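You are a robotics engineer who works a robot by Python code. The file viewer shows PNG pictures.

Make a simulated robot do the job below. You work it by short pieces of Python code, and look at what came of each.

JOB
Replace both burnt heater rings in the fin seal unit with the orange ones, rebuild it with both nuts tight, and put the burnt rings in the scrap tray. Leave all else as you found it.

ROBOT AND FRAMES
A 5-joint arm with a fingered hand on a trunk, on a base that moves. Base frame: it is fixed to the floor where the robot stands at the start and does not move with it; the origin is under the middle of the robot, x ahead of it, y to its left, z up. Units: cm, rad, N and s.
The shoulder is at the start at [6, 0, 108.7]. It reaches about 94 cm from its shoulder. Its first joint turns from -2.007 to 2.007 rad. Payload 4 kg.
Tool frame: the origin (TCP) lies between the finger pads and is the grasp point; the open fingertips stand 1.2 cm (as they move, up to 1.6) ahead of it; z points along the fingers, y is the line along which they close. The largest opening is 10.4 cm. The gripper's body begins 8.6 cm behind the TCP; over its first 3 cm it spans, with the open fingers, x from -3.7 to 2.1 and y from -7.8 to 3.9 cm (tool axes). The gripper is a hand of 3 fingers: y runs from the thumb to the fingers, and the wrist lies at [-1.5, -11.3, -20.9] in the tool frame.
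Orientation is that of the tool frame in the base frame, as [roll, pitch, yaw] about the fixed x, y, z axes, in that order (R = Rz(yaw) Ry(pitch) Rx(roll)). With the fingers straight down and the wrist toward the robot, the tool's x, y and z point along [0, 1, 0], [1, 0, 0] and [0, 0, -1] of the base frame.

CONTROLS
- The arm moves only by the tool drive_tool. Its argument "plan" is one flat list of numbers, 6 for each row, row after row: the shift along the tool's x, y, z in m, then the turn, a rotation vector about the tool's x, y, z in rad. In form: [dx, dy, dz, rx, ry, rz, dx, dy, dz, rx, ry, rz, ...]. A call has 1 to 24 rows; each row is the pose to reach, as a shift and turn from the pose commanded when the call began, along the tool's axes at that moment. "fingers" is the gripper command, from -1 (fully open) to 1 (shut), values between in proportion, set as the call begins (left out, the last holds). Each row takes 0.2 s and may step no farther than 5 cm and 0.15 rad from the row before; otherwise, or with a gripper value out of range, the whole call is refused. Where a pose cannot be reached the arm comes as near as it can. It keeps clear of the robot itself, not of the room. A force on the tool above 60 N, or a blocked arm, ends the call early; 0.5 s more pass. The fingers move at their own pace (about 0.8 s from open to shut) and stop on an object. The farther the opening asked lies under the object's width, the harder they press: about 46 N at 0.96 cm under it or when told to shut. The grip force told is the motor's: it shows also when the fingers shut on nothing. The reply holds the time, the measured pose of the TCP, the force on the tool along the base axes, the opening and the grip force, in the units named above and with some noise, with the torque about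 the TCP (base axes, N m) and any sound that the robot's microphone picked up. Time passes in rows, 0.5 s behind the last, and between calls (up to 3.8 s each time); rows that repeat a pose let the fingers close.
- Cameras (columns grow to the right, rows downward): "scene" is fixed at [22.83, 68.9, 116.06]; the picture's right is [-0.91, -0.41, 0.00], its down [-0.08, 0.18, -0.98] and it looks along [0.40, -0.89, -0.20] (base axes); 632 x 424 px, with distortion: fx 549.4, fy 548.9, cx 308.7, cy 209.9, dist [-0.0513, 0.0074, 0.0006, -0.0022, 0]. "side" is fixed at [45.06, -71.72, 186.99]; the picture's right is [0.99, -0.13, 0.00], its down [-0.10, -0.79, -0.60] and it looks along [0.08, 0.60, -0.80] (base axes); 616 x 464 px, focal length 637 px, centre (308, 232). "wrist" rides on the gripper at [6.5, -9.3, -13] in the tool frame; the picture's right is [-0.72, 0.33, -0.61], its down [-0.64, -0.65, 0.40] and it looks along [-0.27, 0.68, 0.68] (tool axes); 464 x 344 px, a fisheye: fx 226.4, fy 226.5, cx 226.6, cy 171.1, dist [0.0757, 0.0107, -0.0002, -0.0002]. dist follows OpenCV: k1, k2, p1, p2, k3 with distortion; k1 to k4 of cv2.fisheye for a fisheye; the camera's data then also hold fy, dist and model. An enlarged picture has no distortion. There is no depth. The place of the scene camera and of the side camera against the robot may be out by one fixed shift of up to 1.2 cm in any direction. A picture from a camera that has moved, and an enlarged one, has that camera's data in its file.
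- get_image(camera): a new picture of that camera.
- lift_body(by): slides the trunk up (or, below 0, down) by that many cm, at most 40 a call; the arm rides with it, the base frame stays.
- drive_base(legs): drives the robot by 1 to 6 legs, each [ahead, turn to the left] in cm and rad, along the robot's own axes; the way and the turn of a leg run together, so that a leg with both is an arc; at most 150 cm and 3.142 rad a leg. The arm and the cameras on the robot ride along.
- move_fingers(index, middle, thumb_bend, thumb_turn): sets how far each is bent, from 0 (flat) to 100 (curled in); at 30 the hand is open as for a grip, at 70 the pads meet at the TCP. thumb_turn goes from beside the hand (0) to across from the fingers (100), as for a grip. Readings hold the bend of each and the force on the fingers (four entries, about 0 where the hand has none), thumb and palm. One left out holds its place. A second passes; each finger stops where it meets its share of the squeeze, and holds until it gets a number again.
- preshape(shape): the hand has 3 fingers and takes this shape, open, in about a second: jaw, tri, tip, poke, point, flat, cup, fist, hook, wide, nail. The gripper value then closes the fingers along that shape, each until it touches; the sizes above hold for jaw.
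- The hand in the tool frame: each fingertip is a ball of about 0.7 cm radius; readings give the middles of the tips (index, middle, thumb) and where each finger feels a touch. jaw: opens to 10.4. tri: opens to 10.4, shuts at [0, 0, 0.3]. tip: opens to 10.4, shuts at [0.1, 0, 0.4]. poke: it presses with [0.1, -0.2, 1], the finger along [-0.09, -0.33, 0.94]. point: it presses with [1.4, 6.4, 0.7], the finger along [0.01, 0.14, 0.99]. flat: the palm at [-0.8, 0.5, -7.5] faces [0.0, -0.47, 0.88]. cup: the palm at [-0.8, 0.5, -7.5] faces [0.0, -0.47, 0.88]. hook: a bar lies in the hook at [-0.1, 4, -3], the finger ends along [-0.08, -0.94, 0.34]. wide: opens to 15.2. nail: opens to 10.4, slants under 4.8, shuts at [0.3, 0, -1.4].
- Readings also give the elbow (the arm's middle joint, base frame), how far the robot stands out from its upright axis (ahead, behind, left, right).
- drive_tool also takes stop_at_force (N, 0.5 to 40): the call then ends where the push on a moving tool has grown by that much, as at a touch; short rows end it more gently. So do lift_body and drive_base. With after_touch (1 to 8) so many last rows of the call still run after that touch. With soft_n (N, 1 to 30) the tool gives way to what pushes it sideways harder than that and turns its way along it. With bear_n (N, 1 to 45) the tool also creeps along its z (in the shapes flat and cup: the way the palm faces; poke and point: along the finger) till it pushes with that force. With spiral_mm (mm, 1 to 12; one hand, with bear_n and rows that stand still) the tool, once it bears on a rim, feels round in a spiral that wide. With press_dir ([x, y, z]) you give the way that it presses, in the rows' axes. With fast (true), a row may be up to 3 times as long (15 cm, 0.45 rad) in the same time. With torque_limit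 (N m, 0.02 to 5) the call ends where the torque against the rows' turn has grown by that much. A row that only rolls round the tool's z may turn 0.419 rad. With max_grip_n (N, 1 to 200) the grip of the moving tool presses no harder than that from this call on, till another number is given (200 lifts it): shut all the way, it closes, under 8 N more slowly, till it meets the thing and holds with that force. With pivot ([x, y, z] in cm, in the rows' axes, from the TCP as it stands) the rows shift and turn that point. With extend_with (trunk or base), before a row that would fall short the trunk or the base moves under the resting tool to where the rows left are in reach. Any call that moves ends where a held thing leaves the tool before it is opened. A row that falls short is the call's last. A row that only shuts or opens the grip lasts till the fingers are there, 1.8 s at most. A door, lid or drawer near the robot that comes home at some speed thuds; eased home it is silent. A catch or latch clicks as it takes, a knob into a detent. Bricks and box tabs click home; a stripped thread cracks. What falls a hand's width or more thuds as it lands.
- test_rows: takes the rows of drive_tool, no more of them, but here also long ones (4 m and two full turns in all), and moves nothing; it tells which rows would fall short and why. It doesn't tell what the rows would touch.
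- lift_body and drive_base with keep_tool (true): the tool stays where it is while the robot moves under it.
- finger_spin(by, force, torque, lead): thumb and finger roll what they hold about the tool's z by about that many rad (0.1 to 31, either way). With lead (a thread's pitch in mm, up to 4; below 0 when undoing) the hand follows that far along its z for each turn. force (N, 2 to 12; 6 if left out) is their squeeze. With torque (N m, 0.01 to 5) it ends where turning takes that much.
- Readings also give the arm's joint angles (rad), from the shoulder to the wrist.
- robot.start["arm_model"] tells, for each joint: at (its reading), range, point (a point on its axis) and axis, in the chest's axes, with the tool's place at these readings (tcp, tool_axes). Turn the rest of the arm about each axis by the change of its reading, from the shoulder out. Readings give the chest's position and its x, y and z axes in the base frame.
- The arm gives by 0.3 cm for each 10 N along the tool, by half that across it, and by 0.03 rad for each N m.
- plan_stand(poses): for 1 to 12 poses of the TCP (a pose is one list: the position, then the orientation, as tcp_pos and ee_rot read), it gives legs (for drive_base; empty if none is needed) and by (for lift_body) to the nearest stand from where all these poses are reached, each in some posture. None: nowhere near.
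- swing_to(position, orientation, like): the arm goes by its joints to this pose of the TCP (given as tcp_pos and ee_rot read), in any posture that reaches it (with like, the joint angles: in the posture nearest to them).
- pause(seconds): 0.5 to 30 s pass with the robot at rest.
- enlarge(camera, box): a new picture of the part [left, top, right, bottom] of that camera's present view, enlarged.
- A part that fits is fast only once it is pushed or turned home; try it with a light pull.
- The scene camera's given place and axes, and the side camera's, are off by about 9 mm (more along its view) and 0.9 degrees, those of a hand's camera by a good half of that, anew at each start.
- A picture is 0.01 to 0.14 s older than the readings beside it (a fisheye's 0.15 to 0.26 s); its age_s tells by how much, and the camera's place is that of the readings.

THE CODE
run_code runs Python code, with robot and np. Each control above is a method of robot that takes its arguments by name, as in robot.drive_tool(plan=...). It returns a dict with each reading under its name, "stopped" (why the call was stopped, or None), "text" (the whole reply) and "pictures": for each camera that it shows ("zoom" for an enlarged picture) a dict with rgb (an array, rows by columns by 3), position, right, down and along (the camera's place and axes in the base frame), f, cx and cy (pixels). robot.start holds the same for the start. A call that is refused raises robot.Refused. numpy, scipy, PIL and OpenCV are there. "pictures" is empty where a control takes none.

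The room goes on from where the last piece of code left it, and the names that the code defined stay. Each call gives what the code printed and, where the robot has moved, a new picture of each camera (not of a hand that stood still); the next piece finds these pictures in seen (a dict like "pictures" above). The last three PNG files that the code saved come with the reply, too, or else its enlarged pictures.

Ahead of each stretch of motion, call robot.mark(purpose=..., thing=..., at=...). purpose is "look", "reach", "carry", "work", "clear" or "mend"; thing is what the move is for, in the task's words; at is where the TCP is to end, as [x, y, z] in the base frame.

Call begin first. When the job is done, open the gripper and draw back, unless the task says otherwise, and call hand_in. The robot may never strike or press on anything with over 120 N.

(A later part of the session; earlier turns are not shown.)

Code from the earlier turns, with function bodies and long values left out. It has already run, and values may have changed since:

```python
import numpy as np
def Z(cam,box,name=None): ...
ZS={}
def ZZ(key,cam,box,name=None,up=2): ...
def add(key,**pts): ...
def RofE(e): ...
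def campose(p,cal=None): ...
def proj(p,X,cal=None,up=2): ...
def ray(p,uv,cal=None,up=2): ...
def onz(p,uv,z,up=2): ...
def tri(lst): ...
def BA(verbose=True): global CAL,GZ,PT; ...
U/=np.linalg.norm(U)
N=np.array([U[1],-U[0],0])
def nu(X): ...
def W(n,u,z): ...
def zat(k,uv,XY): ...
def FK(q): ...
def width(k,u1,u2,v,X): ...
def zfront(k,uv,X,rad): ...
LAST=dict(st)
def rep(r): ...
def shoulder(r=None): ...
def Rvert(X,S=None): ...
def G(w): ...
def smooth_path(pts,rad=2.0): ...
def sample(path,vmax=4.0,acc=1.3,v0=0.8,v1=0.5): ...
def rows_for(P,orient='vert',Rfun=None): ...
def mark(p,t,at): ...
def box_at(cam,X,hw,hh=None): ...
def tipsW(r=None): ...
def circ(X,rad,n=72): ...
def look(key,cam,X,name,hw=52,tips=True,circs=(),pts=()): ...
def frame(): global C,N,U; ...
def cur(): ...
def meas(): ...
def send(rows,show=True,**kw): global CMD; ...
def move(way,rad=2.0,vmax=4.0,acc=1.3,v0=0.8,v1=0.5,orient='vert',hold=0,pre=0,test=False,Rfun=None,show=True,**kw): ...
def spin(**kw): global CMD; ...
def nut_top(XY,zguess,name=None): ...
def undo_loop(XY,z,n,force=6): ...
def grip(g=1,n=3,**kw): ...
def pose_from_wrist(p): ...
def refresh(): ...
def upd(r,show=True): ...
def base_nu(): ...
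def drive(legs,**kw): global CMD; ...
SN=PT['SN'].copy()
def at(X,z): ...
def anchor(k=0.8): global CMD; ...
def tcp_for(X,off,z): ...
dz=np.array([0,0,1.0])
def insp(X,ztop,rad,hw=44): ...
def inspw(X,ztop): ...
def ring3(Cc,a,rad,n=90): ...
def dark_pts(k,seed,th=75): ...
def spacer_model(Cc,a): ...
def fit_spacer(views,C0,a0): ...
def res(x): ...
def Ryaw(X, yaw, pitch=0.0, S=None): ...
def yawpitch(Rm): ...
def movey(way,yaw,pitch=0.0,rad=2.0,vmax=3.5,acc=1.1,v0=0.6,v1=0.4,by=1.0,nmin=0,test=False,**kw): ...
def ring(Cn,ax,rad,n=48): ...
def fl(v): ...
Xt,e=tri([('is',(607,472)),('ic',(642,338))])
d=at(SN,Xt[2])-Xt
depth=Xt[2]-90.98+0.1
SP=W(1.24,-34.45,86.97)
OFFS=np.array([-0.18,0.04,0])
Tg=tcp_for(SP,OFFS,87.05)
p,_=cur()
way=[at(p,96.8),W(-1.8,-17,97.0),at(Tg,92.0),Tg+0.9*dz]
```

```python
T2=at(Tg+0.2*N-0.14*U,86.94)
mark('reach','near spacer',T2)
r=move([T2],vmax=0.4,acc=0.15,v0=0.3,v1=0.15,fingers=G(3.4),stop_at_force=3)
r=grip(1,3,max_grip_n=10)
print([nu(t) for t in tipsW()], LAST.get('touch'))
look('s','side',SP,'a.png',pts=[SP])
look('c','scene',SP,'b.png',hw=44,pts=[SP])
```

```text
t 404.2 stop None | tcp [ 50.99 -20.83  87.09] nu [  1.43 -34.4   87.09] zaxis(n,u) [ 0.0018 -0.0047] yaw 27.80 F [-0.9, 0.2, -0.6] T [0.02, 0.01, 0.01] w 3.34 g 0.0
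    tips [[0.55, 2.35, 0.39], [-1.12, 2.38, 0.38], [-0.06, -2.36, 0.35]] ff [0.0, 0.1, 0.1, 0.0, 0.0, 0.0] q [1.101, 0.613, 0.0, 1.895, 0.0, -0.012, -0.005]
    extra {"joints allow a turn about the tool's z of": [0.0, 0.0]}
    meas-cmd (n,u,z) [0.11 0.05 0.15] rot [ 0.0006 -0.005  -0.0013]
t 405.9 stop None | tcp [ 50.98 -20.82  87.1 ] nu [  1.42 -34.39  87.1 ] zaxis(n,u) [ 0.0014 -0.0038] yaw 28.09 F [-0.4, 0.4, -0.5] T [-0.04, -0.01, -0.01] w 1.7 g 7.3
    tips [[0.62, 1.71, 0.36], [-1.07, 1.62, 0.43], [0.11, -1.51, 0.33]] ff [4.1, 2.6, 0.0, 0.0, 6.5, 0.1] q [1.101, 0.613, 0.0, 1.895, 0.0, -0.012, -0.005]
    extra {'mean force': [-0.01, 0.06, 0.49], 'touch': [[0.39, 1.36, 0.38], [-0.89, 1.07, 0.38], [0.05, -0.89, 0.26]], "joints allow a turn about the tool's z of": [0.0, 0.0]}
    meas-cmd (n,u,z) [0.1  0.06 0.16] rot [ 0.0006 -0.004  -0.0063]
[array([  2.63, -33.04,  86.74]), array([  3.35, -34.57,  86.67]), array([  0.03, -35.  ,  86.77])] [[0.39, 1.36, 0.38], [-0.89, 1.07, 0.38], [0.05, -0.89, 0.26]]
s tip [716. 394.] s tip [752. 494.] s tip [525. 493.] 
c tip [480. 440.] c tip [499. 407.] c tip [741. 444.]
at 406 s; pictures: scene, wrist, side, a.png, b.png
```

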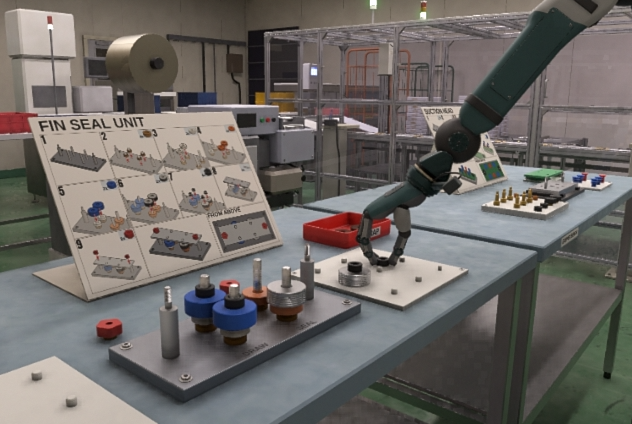

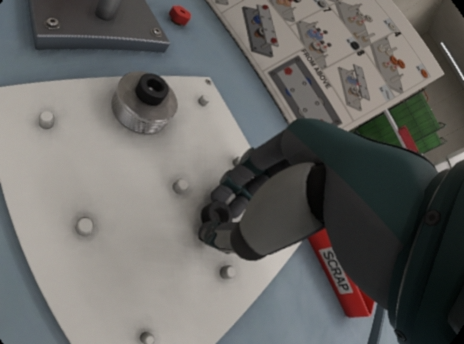

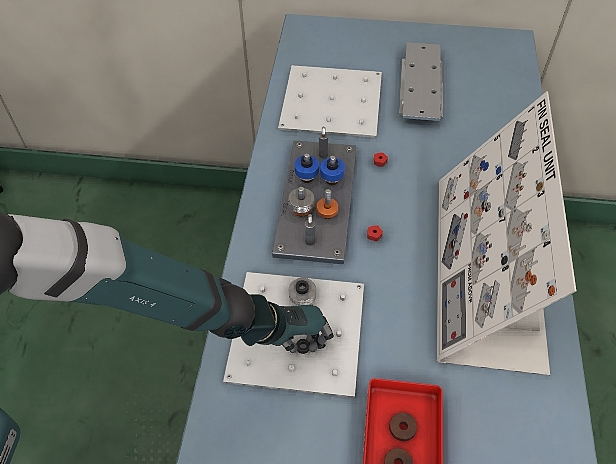

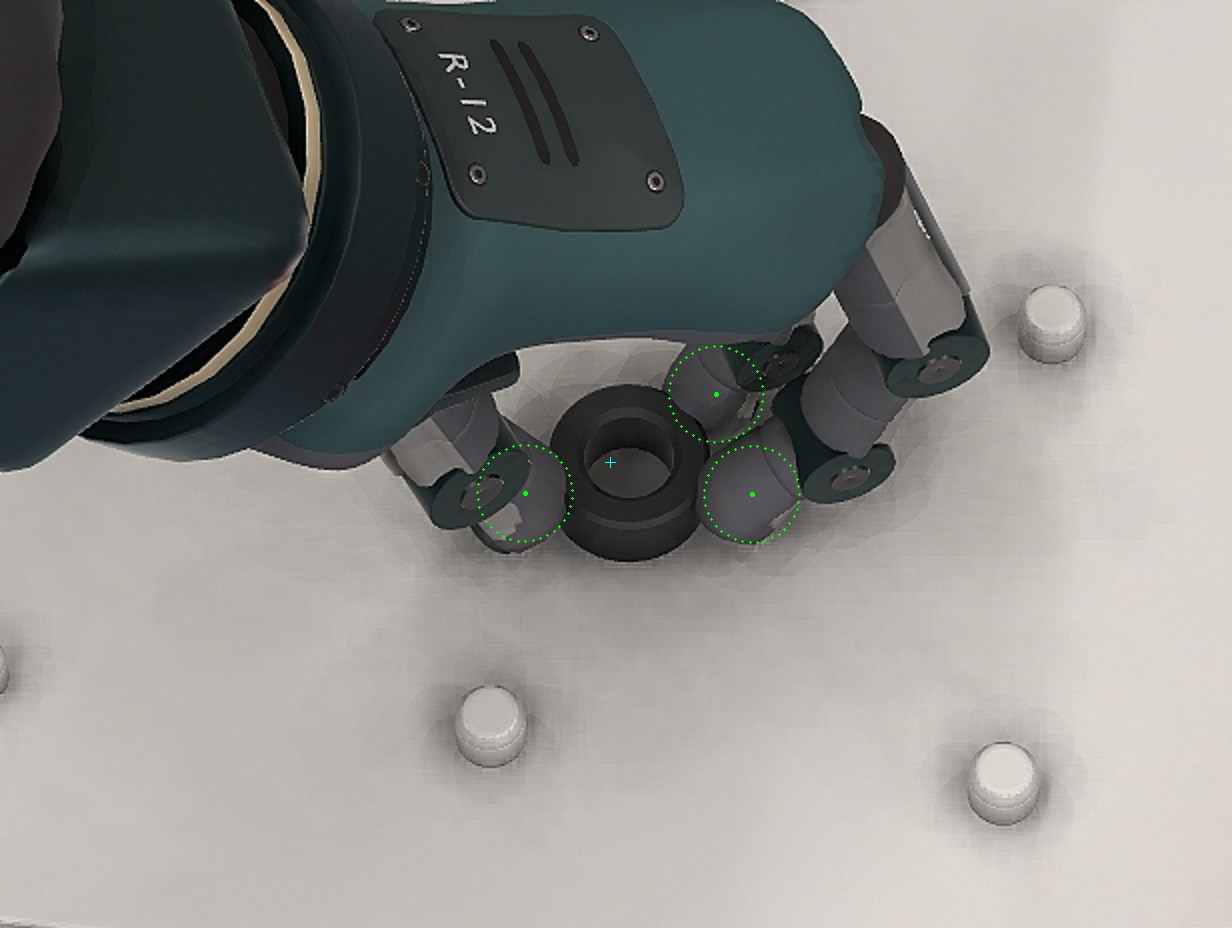

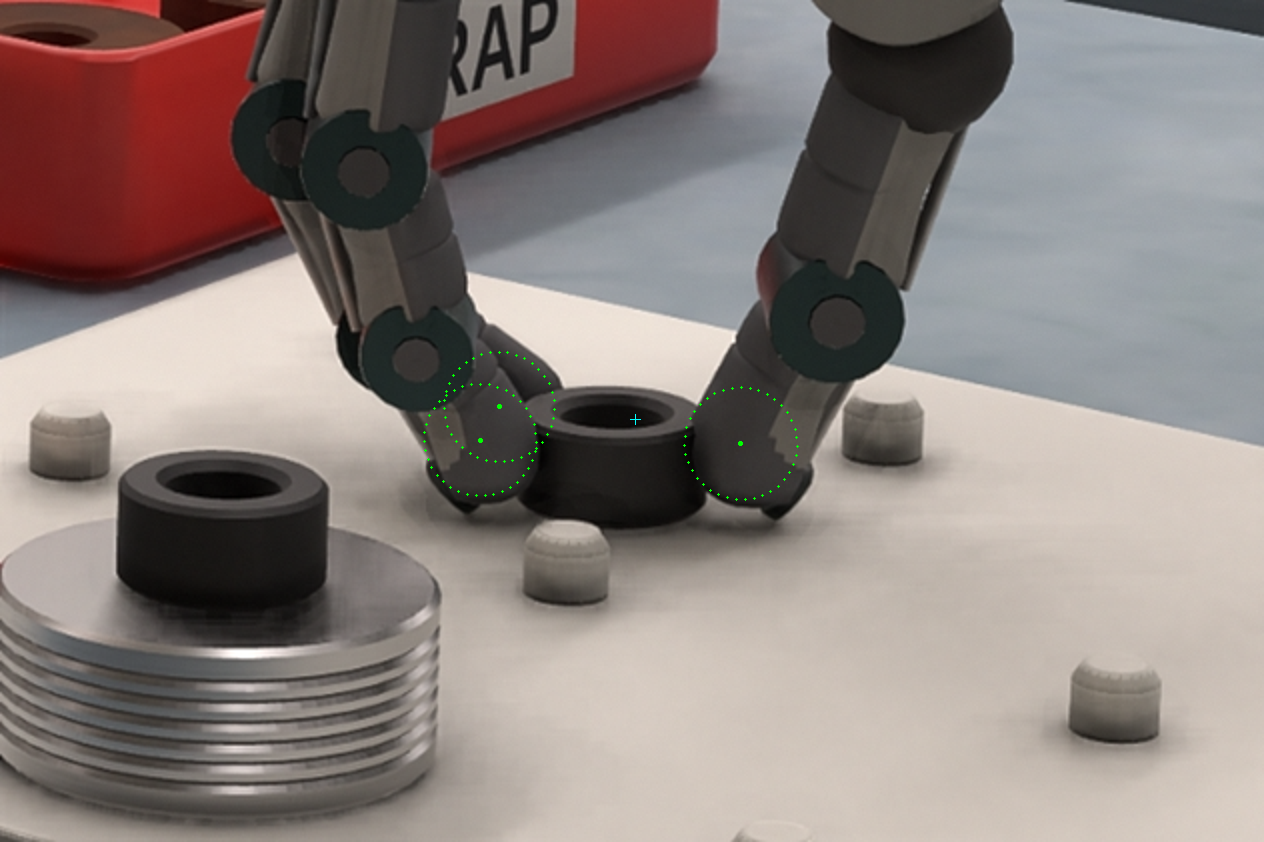

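```python
p,Rc=cur()
SPg=onz(ZS['s'],(629,456),86.97); print(nu(SPg))
OFFS=Rc.T@(SPg-p); print(OFFS)
H=tcp_for(SN,OFFS,95.4)
mark('carry','near spacer',H)
way=[p+4.0*dz,W(-1.8,-18,97.0),at(H,96.9)-1.2*U,H]
r=move(way,rad=2.5,vmax=3.2,acc=0.55,v0=0.3,v1=0.25)
p,Rc=cur(); Xt=p+Rc@OFFS; print(nu(Xt))
insp(at(SN,0),Xt[2],1.2)
```

```text
[  1.49 -34.32  86.97]
[ 0.03709592  0.2133931  -0.03      ]
t 409.6 stop None | tcp [54.82  9.06 95.7 ] nu [-2.7  -4.55 95.7 ] zaxis(n,u) [0.0009 0.0026] yaw 50.09 F [0.5, -0.3, -0.2] T [0.0, -0.01, 0.02] w 1.84 g 9.9
    tips [[0.62, 1.71, 0.36], [-1.08, 1.63, 0.3], [-0.05, -1.45, 0.33]] ff [5.9, 4.3, 0.0, 0.1, 8.8, 0.1] q [0.709, 0.902, 0.0, 1.063, 0.0, 0.529, -0.002]
    extra {'touch': [[0.39, 1.31, 0.41], [-0.82, 1.14, 0.29], [0.0, -0.88, 0.25]], "joints allow a turn about the tool's z of": [0.0, 0.0]}
    meas-cmd (n,u,z) [0.06 0.09 0.3 ] rot [-0.0026  0.001   0.0015]
[-2.66 -4.45 95.43]
at 410 s; pictures: scene, wrist, side, a.png, b.png
```

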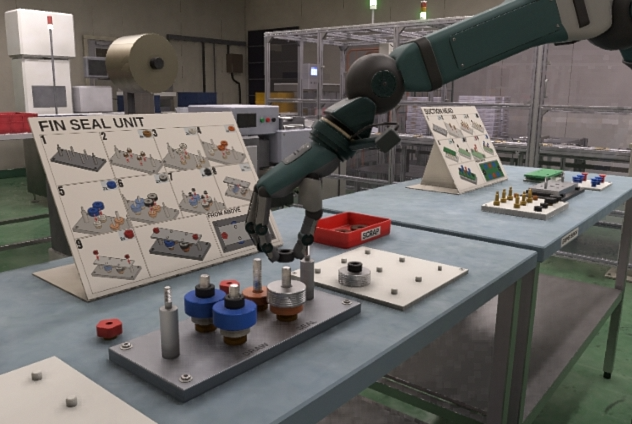

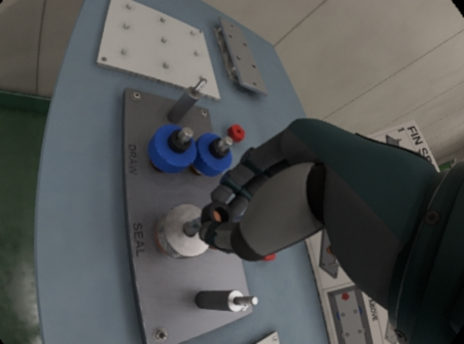

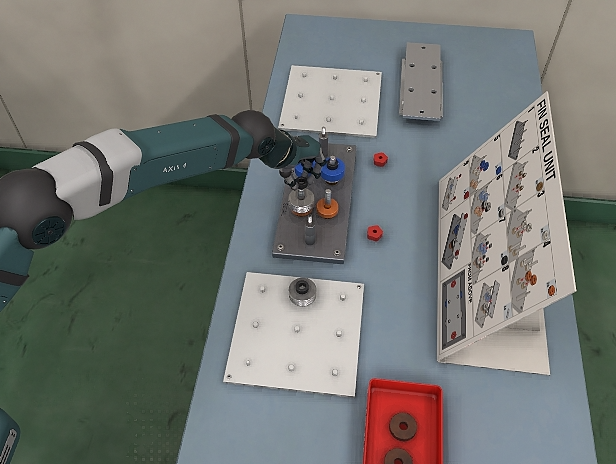

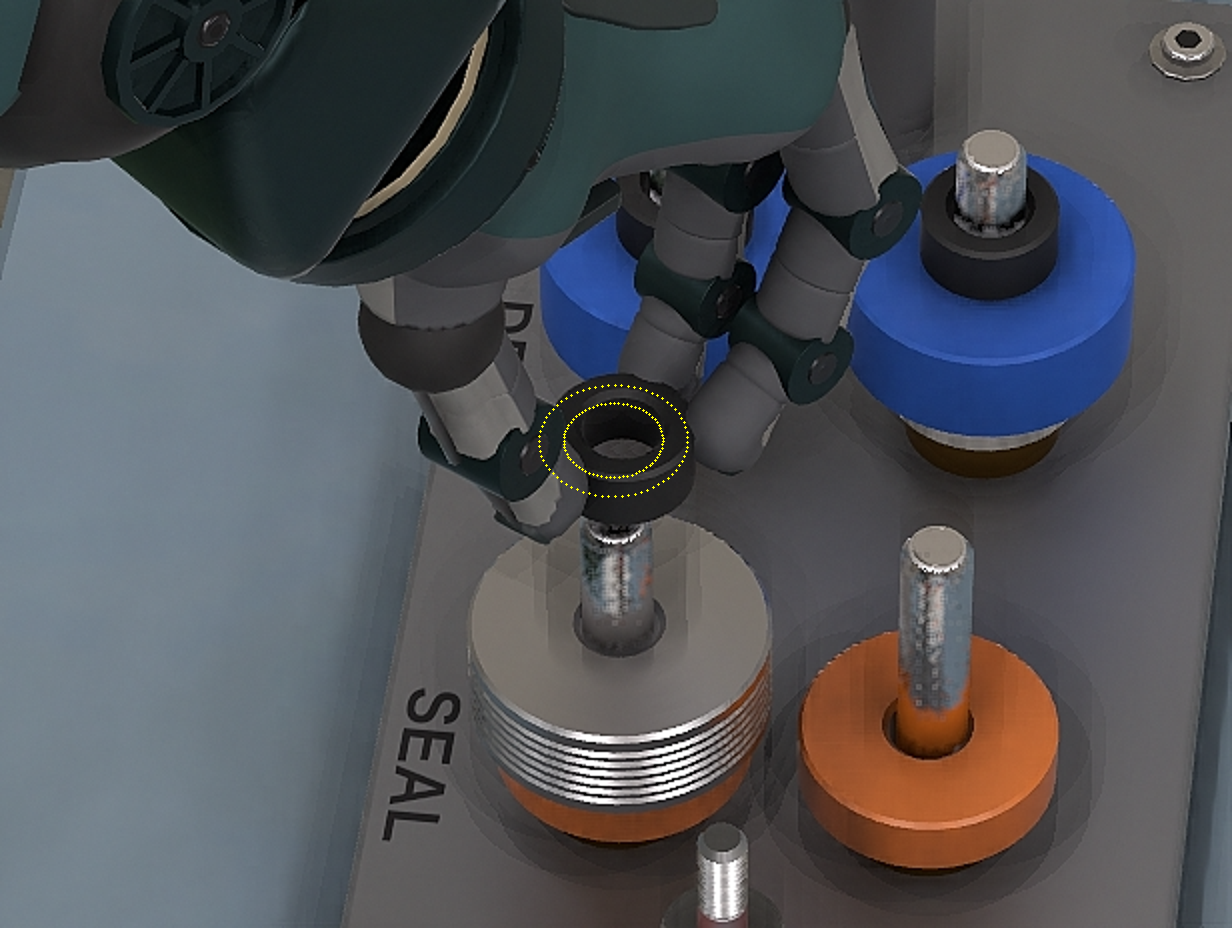

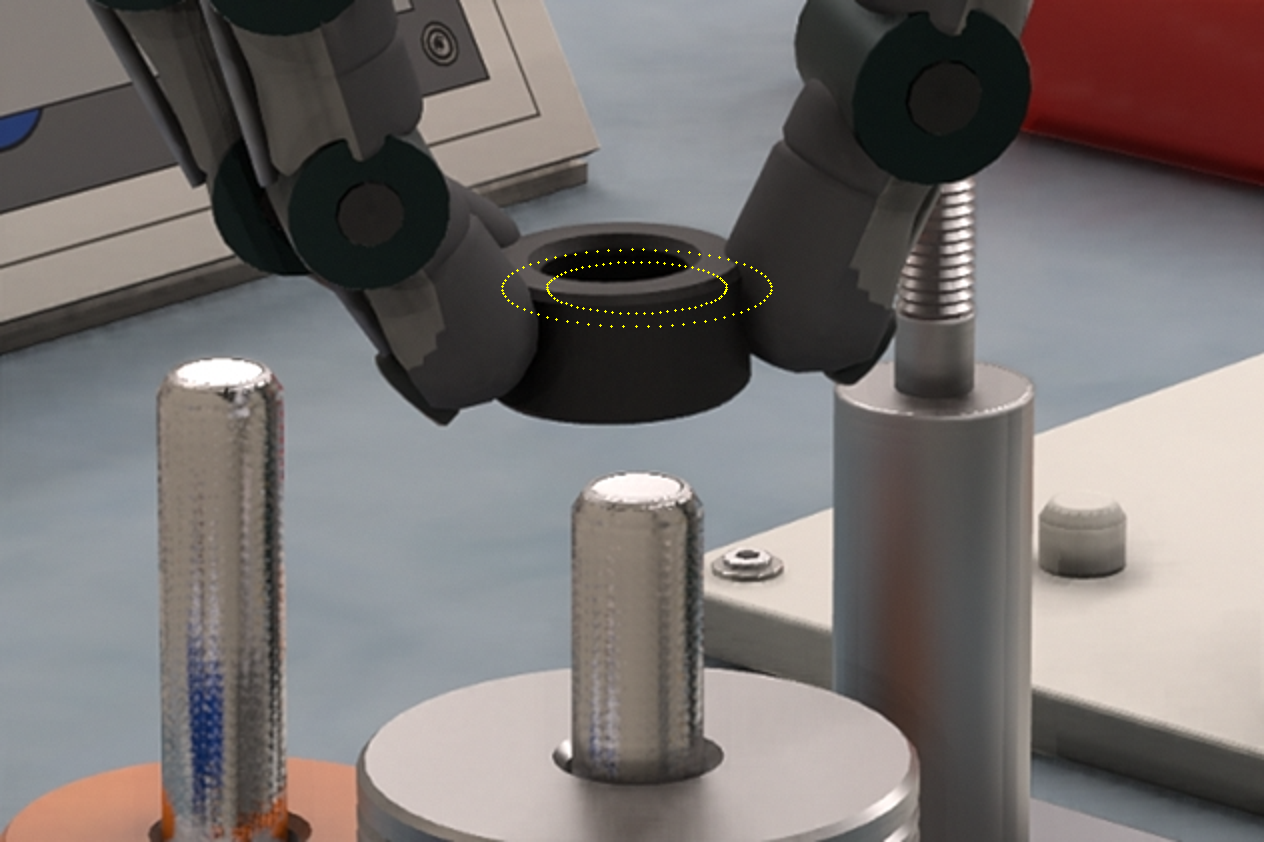

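```python
Xt,e=tri([('is',(621,427)),('ic',(615,258))]); print(nu(Xt),e)
d=at(SN,Xt[2])-Xt; print('d',d@N,d@U)
assert np.linalg.norm(d)<0.5
p,_=cur(); depth=Xt[2]-92.18
mark('carry','near spacer',p+d-depth*dz)
r=move([p+d-0.3*dz,p+d-depth*dz],rad=0.1,vmax=0.5,acc=0.08,v0=0.2,v1=0.2,orient='keep',stop_at_force=4)
print(depth)
insp(at(SN,0),92.18,1.2)
```

```text
[-2.52 -4.35 95.69] [array([ 1.5, -1.1]), array([3.1, 1.3])]
d -0.13447759091018305 -0.10295080135079841
t 412.0 stop None | tcp [54.51  9.02 92.22] nu [-2.99 -4.67 92.22] zaxis(n,u) [0.0022 0.0042] yaw 50.09 F [0.3, 0.7, 3.4] T [0.0, 0.0, -0.01] w 1.83 g 10.2
    tips [[0.62, 1.71, 0.36], [-1.08, 1.63, 0.3], [-0.05, -1.45, 0.33]] ff [6.6, 4.1, 0.0, 0.1, 11.4, 0.0] q [0.709, 0.935, 0.0, 1.107, 0.0, 0.45, 0.0]
    extra {'touch': [[0.45, 1.4, 0.37], [-0.79, 1.24, 0.28], [0.12, -1.14, 0.48]], "joints allow a turn about the tool's z of": [0.0, 0.0]}
    meas-cmd (n,u,z) [-0.09  0.08  0.33] rot [-0.0046  0.001   0.002 ]
3.508406414731283
at 412 s; pictures: scene, wrist, side, a.png, b.png
```

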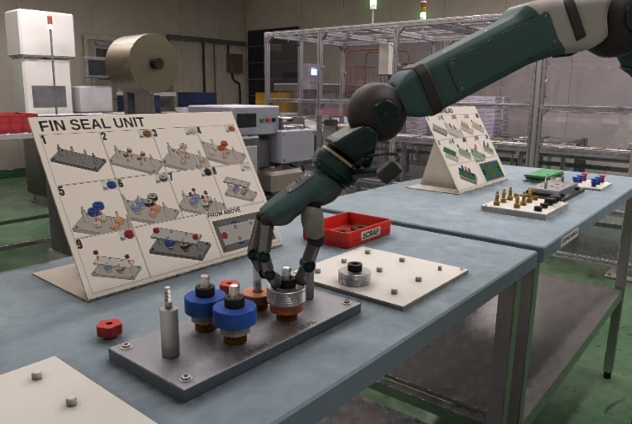

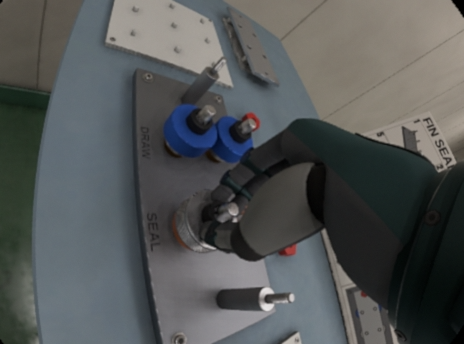

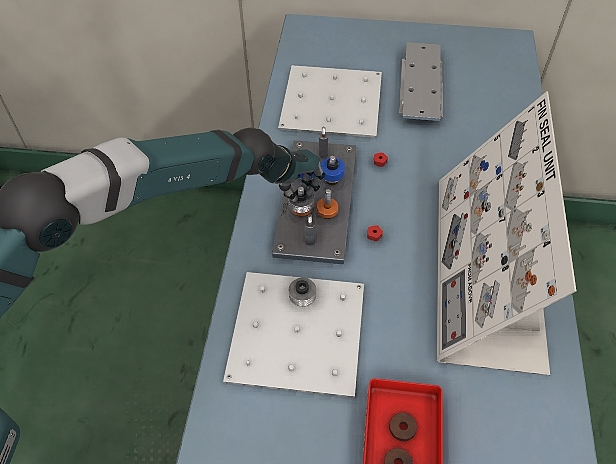

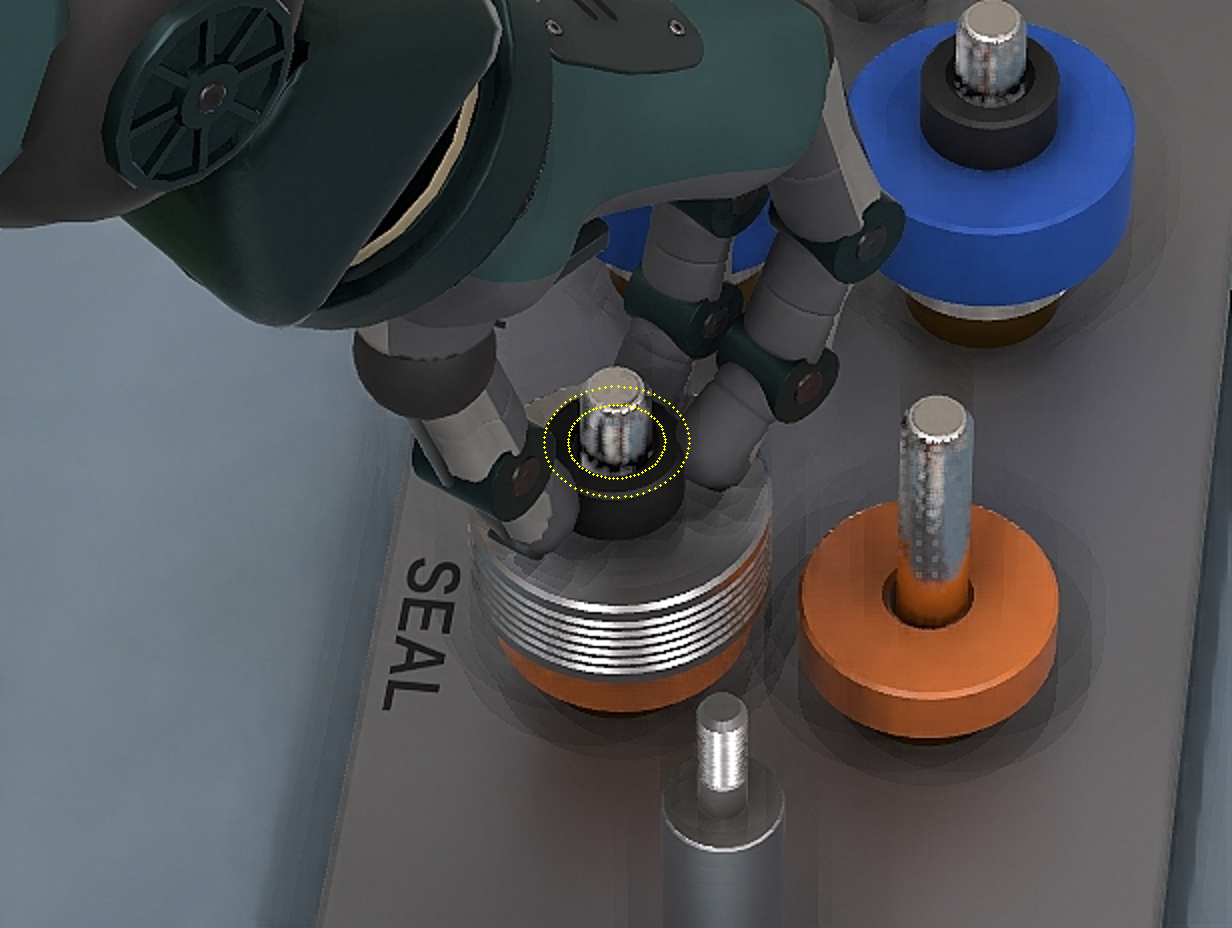

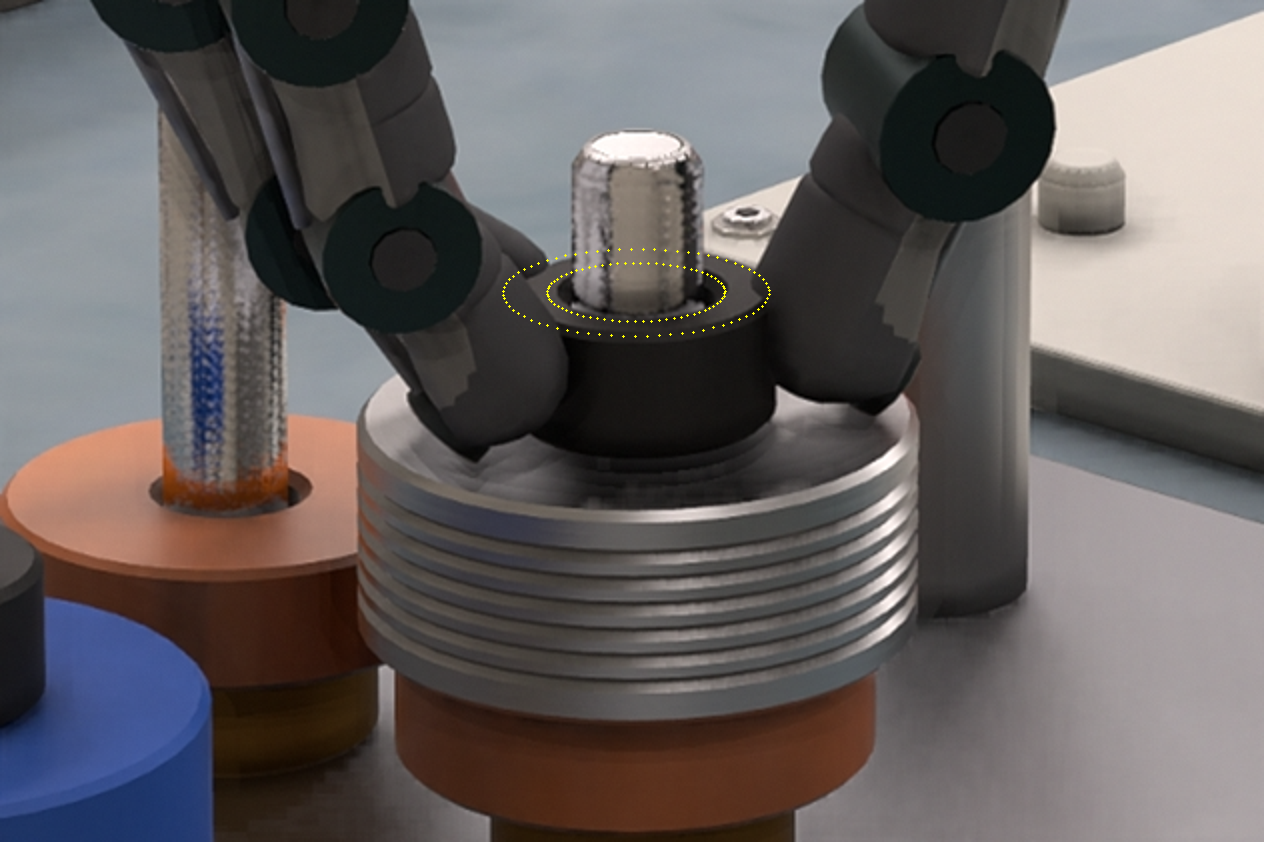

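```python
WF=W(0.03,-23.57,87.77)
inspw(WF,87.77)
```

```text
at 412 s; pictures: a.png, b.png
```

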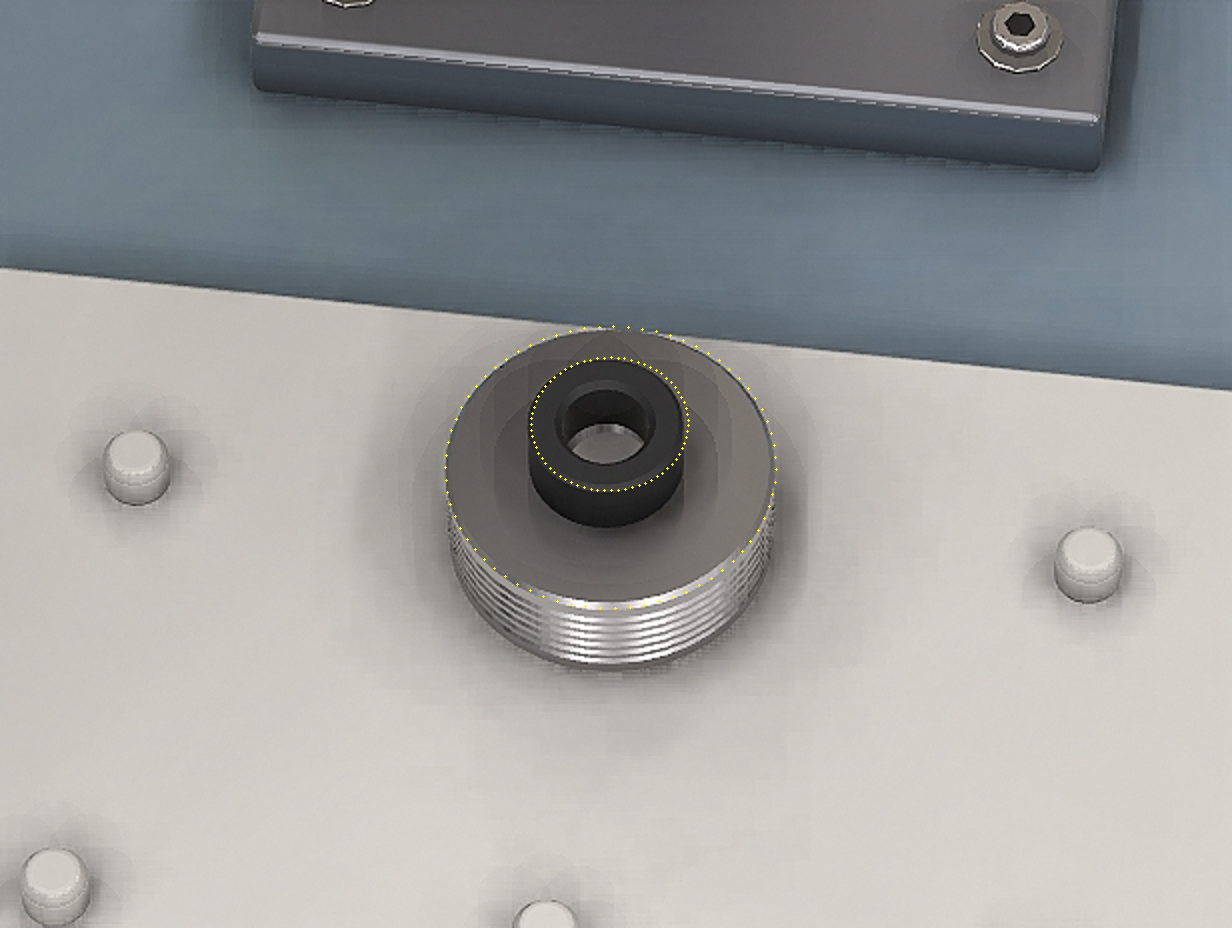

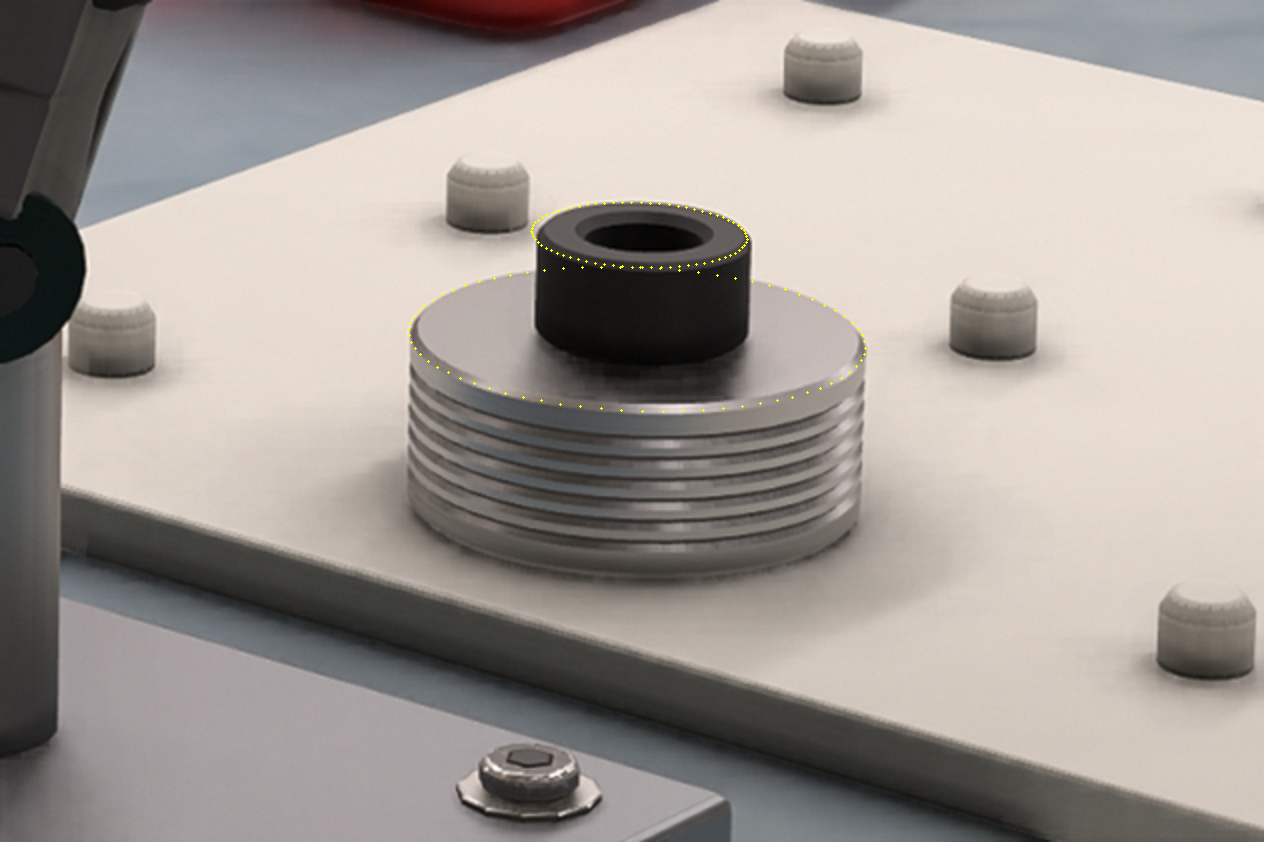

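```python
OFFJ=np.array([-0.15,0.0,0])
Tg=tcp_for(WF,OFFJ,87.15)
p,_=cur()
mark('clear','near spacer',p+4*dz)
r=grip(G(3.2),1)
mark('reach','far seal wheel',Tg)
way=[at(p,97.0),W(-1.5,-15.5,97.2),at(Tg,93.5),at(Tg,89.2)]
r=move(way,rad=2.2,vmax=3.2,acc=0.8,v0=0.7,v1=0.3,fingers=G(6.2))
look('s','side',WF,'a.png',pts=[WF])
look('c','scene',WF,'b.png',hw=44,pts=[WF])
print(nu(Tg))
```

```text
t 413.3 stop None | tcp [54.53  9.05 92.2 ] nu [-2.98 -4.63 92.2 ] zaxis(n,u) [0.0043 0.0037] yaw 50.21 F [0.9, 0.2, 2.8] T [-0.01, -0.05, 0.0] w 3.52 g 0.1
    tips [[0.6, 2.87, 0.4], [-1.12, 2.32, 0.33], [0.0, -2.47, 0.29]] ff [0.0, 3.1, 0.0, 0.1, 0.1, 0.0] q [0.709, 0.935, 0.0, 1.107, 0.0, 0.449, 0.0]
    extra {'mean force': [0.3, 0.37, 3.36], 'touch': [None, [-0.85, 2.03, 1.21], None], "joints allow a turn about the tool's z of": [0.0, 0.0]}
    meas-cmd (n,u,z) [-0.08  0.11  0.31] rot [-0.0056 -0.001   0.    ]
t 416.2 stop None | tcp [52.26 -9.96 89.32] nu [ -0.19 -23.57  89.32] zaxis(n,u) [ 0.0033 -0.    ] yaw 37.32 F [0.3, -0.9, 0.7] T [-0.02, 0.0, 0.03] w 6.25 g 0.1
    tips [[0.55, 3.8, 0.39], [-0.99, 3.75, 0.43], [0.01, -3.88, 0.28]] ff [0.1, 0.0, 0.1, 0.0, 0.0, 0.0] q [0.935, 0.667, 0.0, 1.703, 0.0, 0.122, -0.005]
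    extra {"joints allow a turn about the tool's z of": [0.0, 0.0]}
    meas-cmd (n,u,z) [-0.13 -0.12  0.12] rot [-0.0026 -0.002  -0.0012]
s tip [790. 292.] s tip [839. 367.] s tip [373. 530.] 
c tip [315. 334.] c tip [320. 296.] c tip [1005.  327.] 
[ -0.06 -23.45  87.15]
at 416 s; pictures: scene, wrist, side, a.png, b.png
```

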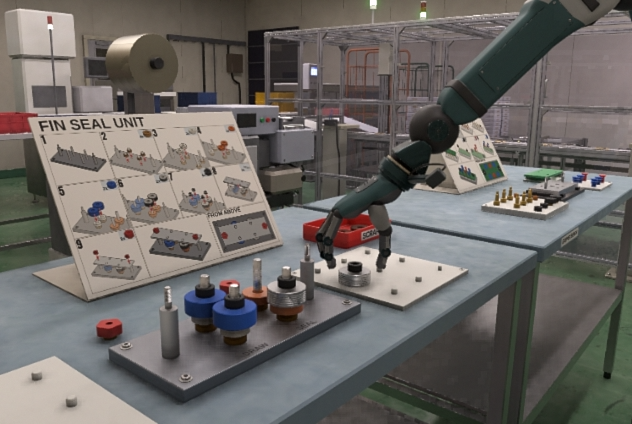

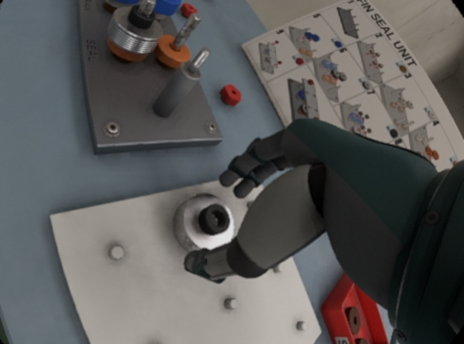

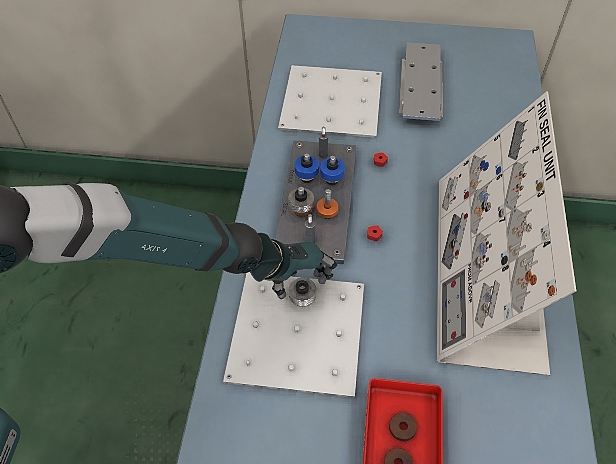

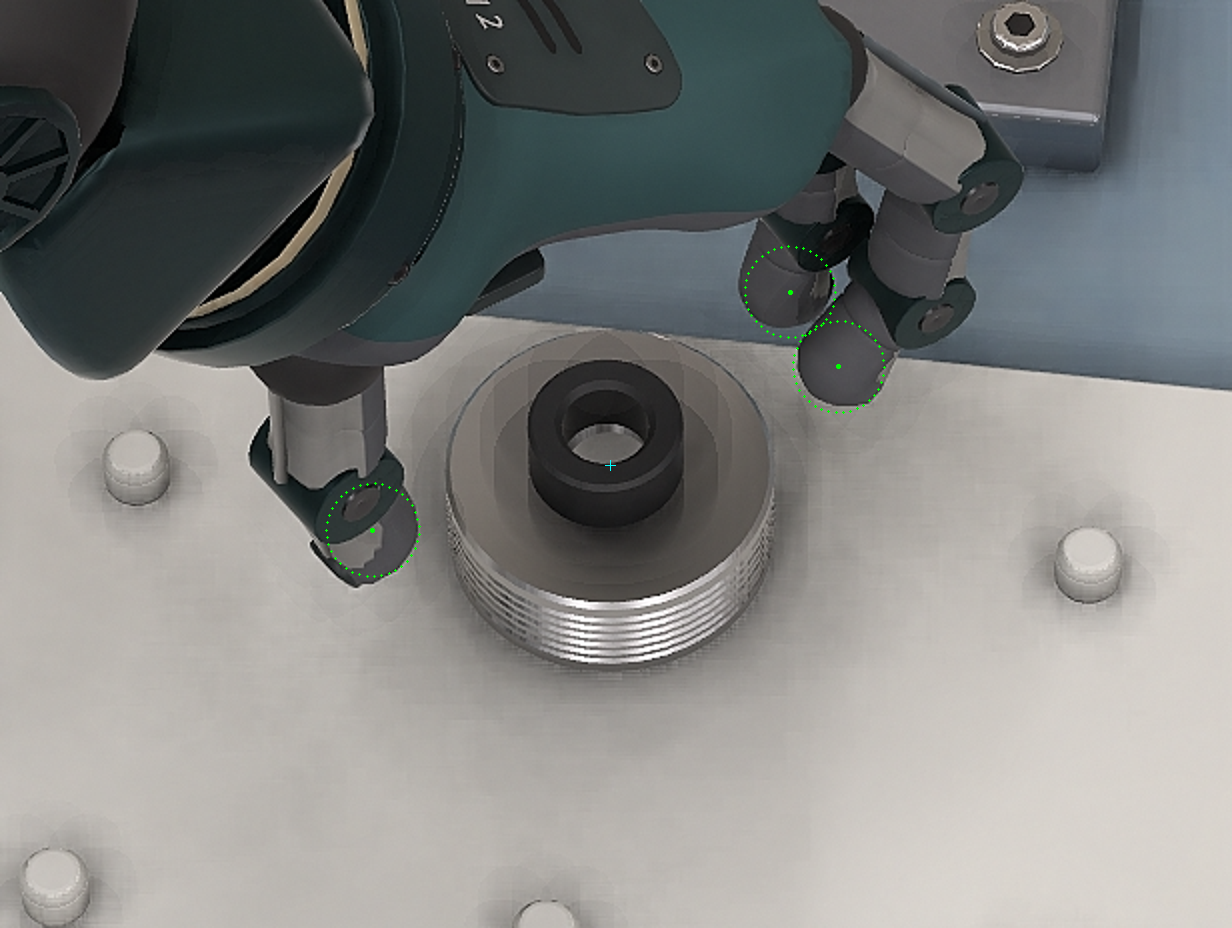

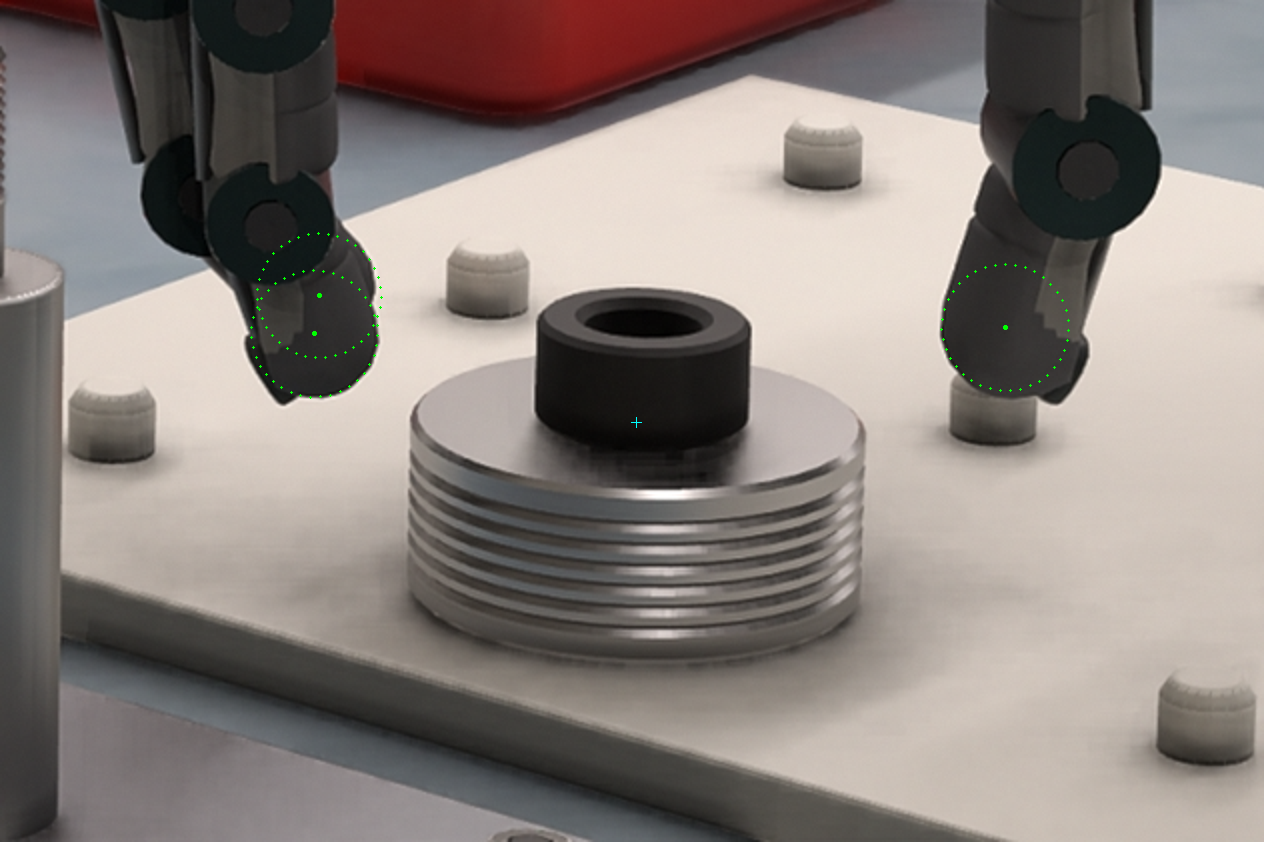

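```python
T2=at(Tg+0.06*N,87.1)
mark('reach','far seal wheel',T2)
r=move([T2],vmax=0.7,acc=0.2,v0=0.4,v1=0.2,stop_at_force=4)
r=grip(1,3,max_grip_n=30)
tc=LAST.get('touch'); print(tc)
ok=all(t is not None for t in tc) and np.linalg.norm(LAST['force'])<3
look('s','side',WF,'a.png',pts=[WF])
if ok:
    p,Rc=cur()
    mark('carry','far seal wheel',p+1.4*dz)
    r=move([p+1.4*dz],vmax=0.35,acc=0.06,v0=0.12,v1=0.3,orient='keep',stop_at_force=8)
    print(LAST.get('touch'))
    inspw(WF,89.1)
```

```text
t 417.6 stop None | tcp [ 52.45 -10.08  87.3 ] nu [  0.02 -23.64  87.3 ] zaxis(n,u) [ 0.0025 -0.0006] yaw 37.31 F [-0.1, -0.1, -0.1] T [0.01, -0.04, 0.0] w 6.25 g 0.1
    tips [[0.55, 3.8, 0.39], [-0.99, 3.75, 0.43], [0.01, -3.88, 0.28]] ff [0.1, 0.1, 0.0, 0.0, 0.0, 0.1] q [0.937, 0.707, 0.0, 1.7, 0.0, 0.086, -0.007]
    extra {"joints allow a turn about the tool's z of": [0.0, 0.0]}
    meas-cmd (n,u,z) [ 0.02 -0.19  0.2 ] rot [-0.0016 -0.002  -0.0019]
t 419.2 stop None | tcp [ 52.44 -10.05  87.27] nu [  0.01 -23.61  87.27] zaxis(n,u) [ 0.0025 -0.0006] yaw 37.31 F [-0.3, -0.5, 0.5] T [0.02, 0.04, 0.0] w 3.88 g 30.0
    tips [[0.67, 2.89, 0.37], [-1.18, 2.9, 0.43], [0.01, -2.84, 0.27]] ff [17.1, 10.3, 0.1, 0.1, 29.1, 0.0] q [0.937, 0.709, 0.0, 1.7, 0.0, 0.086, -0.005]
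    extra {'mean force': [0.21, 0.01, 0.01], 'touch': [[0.46, 2.56, 0.31], [-0.88, 2.47, 0.41], [0.02, -2.39, 0.3]], "joints allow a turn about the tool's z of": [0.0, 0.0]}
    meas-cmd (n,u,z) [ 0.01 -0.16  0.17] rot [-0.0016 -0.002  -0.0019]
[[0.46, 2.56, 0.31], [-0.88, 2.47, 0.41], [0.02, -2.39, 0.3]]
s tip [748. 386.] s tip [809. 474.] s tip [449. 574.] 
t 420.9 stop None | tcp [52.52 -9.87 88.58] nu [  0.04 -23.42  88.58] zaxis(n,u) [ 0.0025 -0.0006] yaw 37.31 F [-1.2, 1.1, -2.6] T [-0.01, 0.03, -0.01] w 3.84 g 29.8
    tips [[0.67, 2.89, 0.37], [-1.14, 2.92, 0.41], [0.01, -2.84, 0.27]] ff [17.2, 10.3, 0.0, 0.0, 28.3, 0.0] q [0.937, 0.684, 0.0, 1.695, 0.0, 0.115, -0.005]
    extra {'touch': [[0.53, 2.47, 0.43], [-0.84, 2.55, 0.35], [-0.02, -2.39, 0.3]], "joints allow a turn about the tool's z of": [0.0, 0.0]}
    meas-cmd (n,u,z) [0.04 0.03 0.08] rot [-0.0016 -0.002  -0.0019]
[[0.53, 2.47, 0.43], [-0.84, 2.55, 0.35], [-0.02, -2.39, 0.3]]
at 421 s; pictures: scene, wrist, side, a.png, b.png
```

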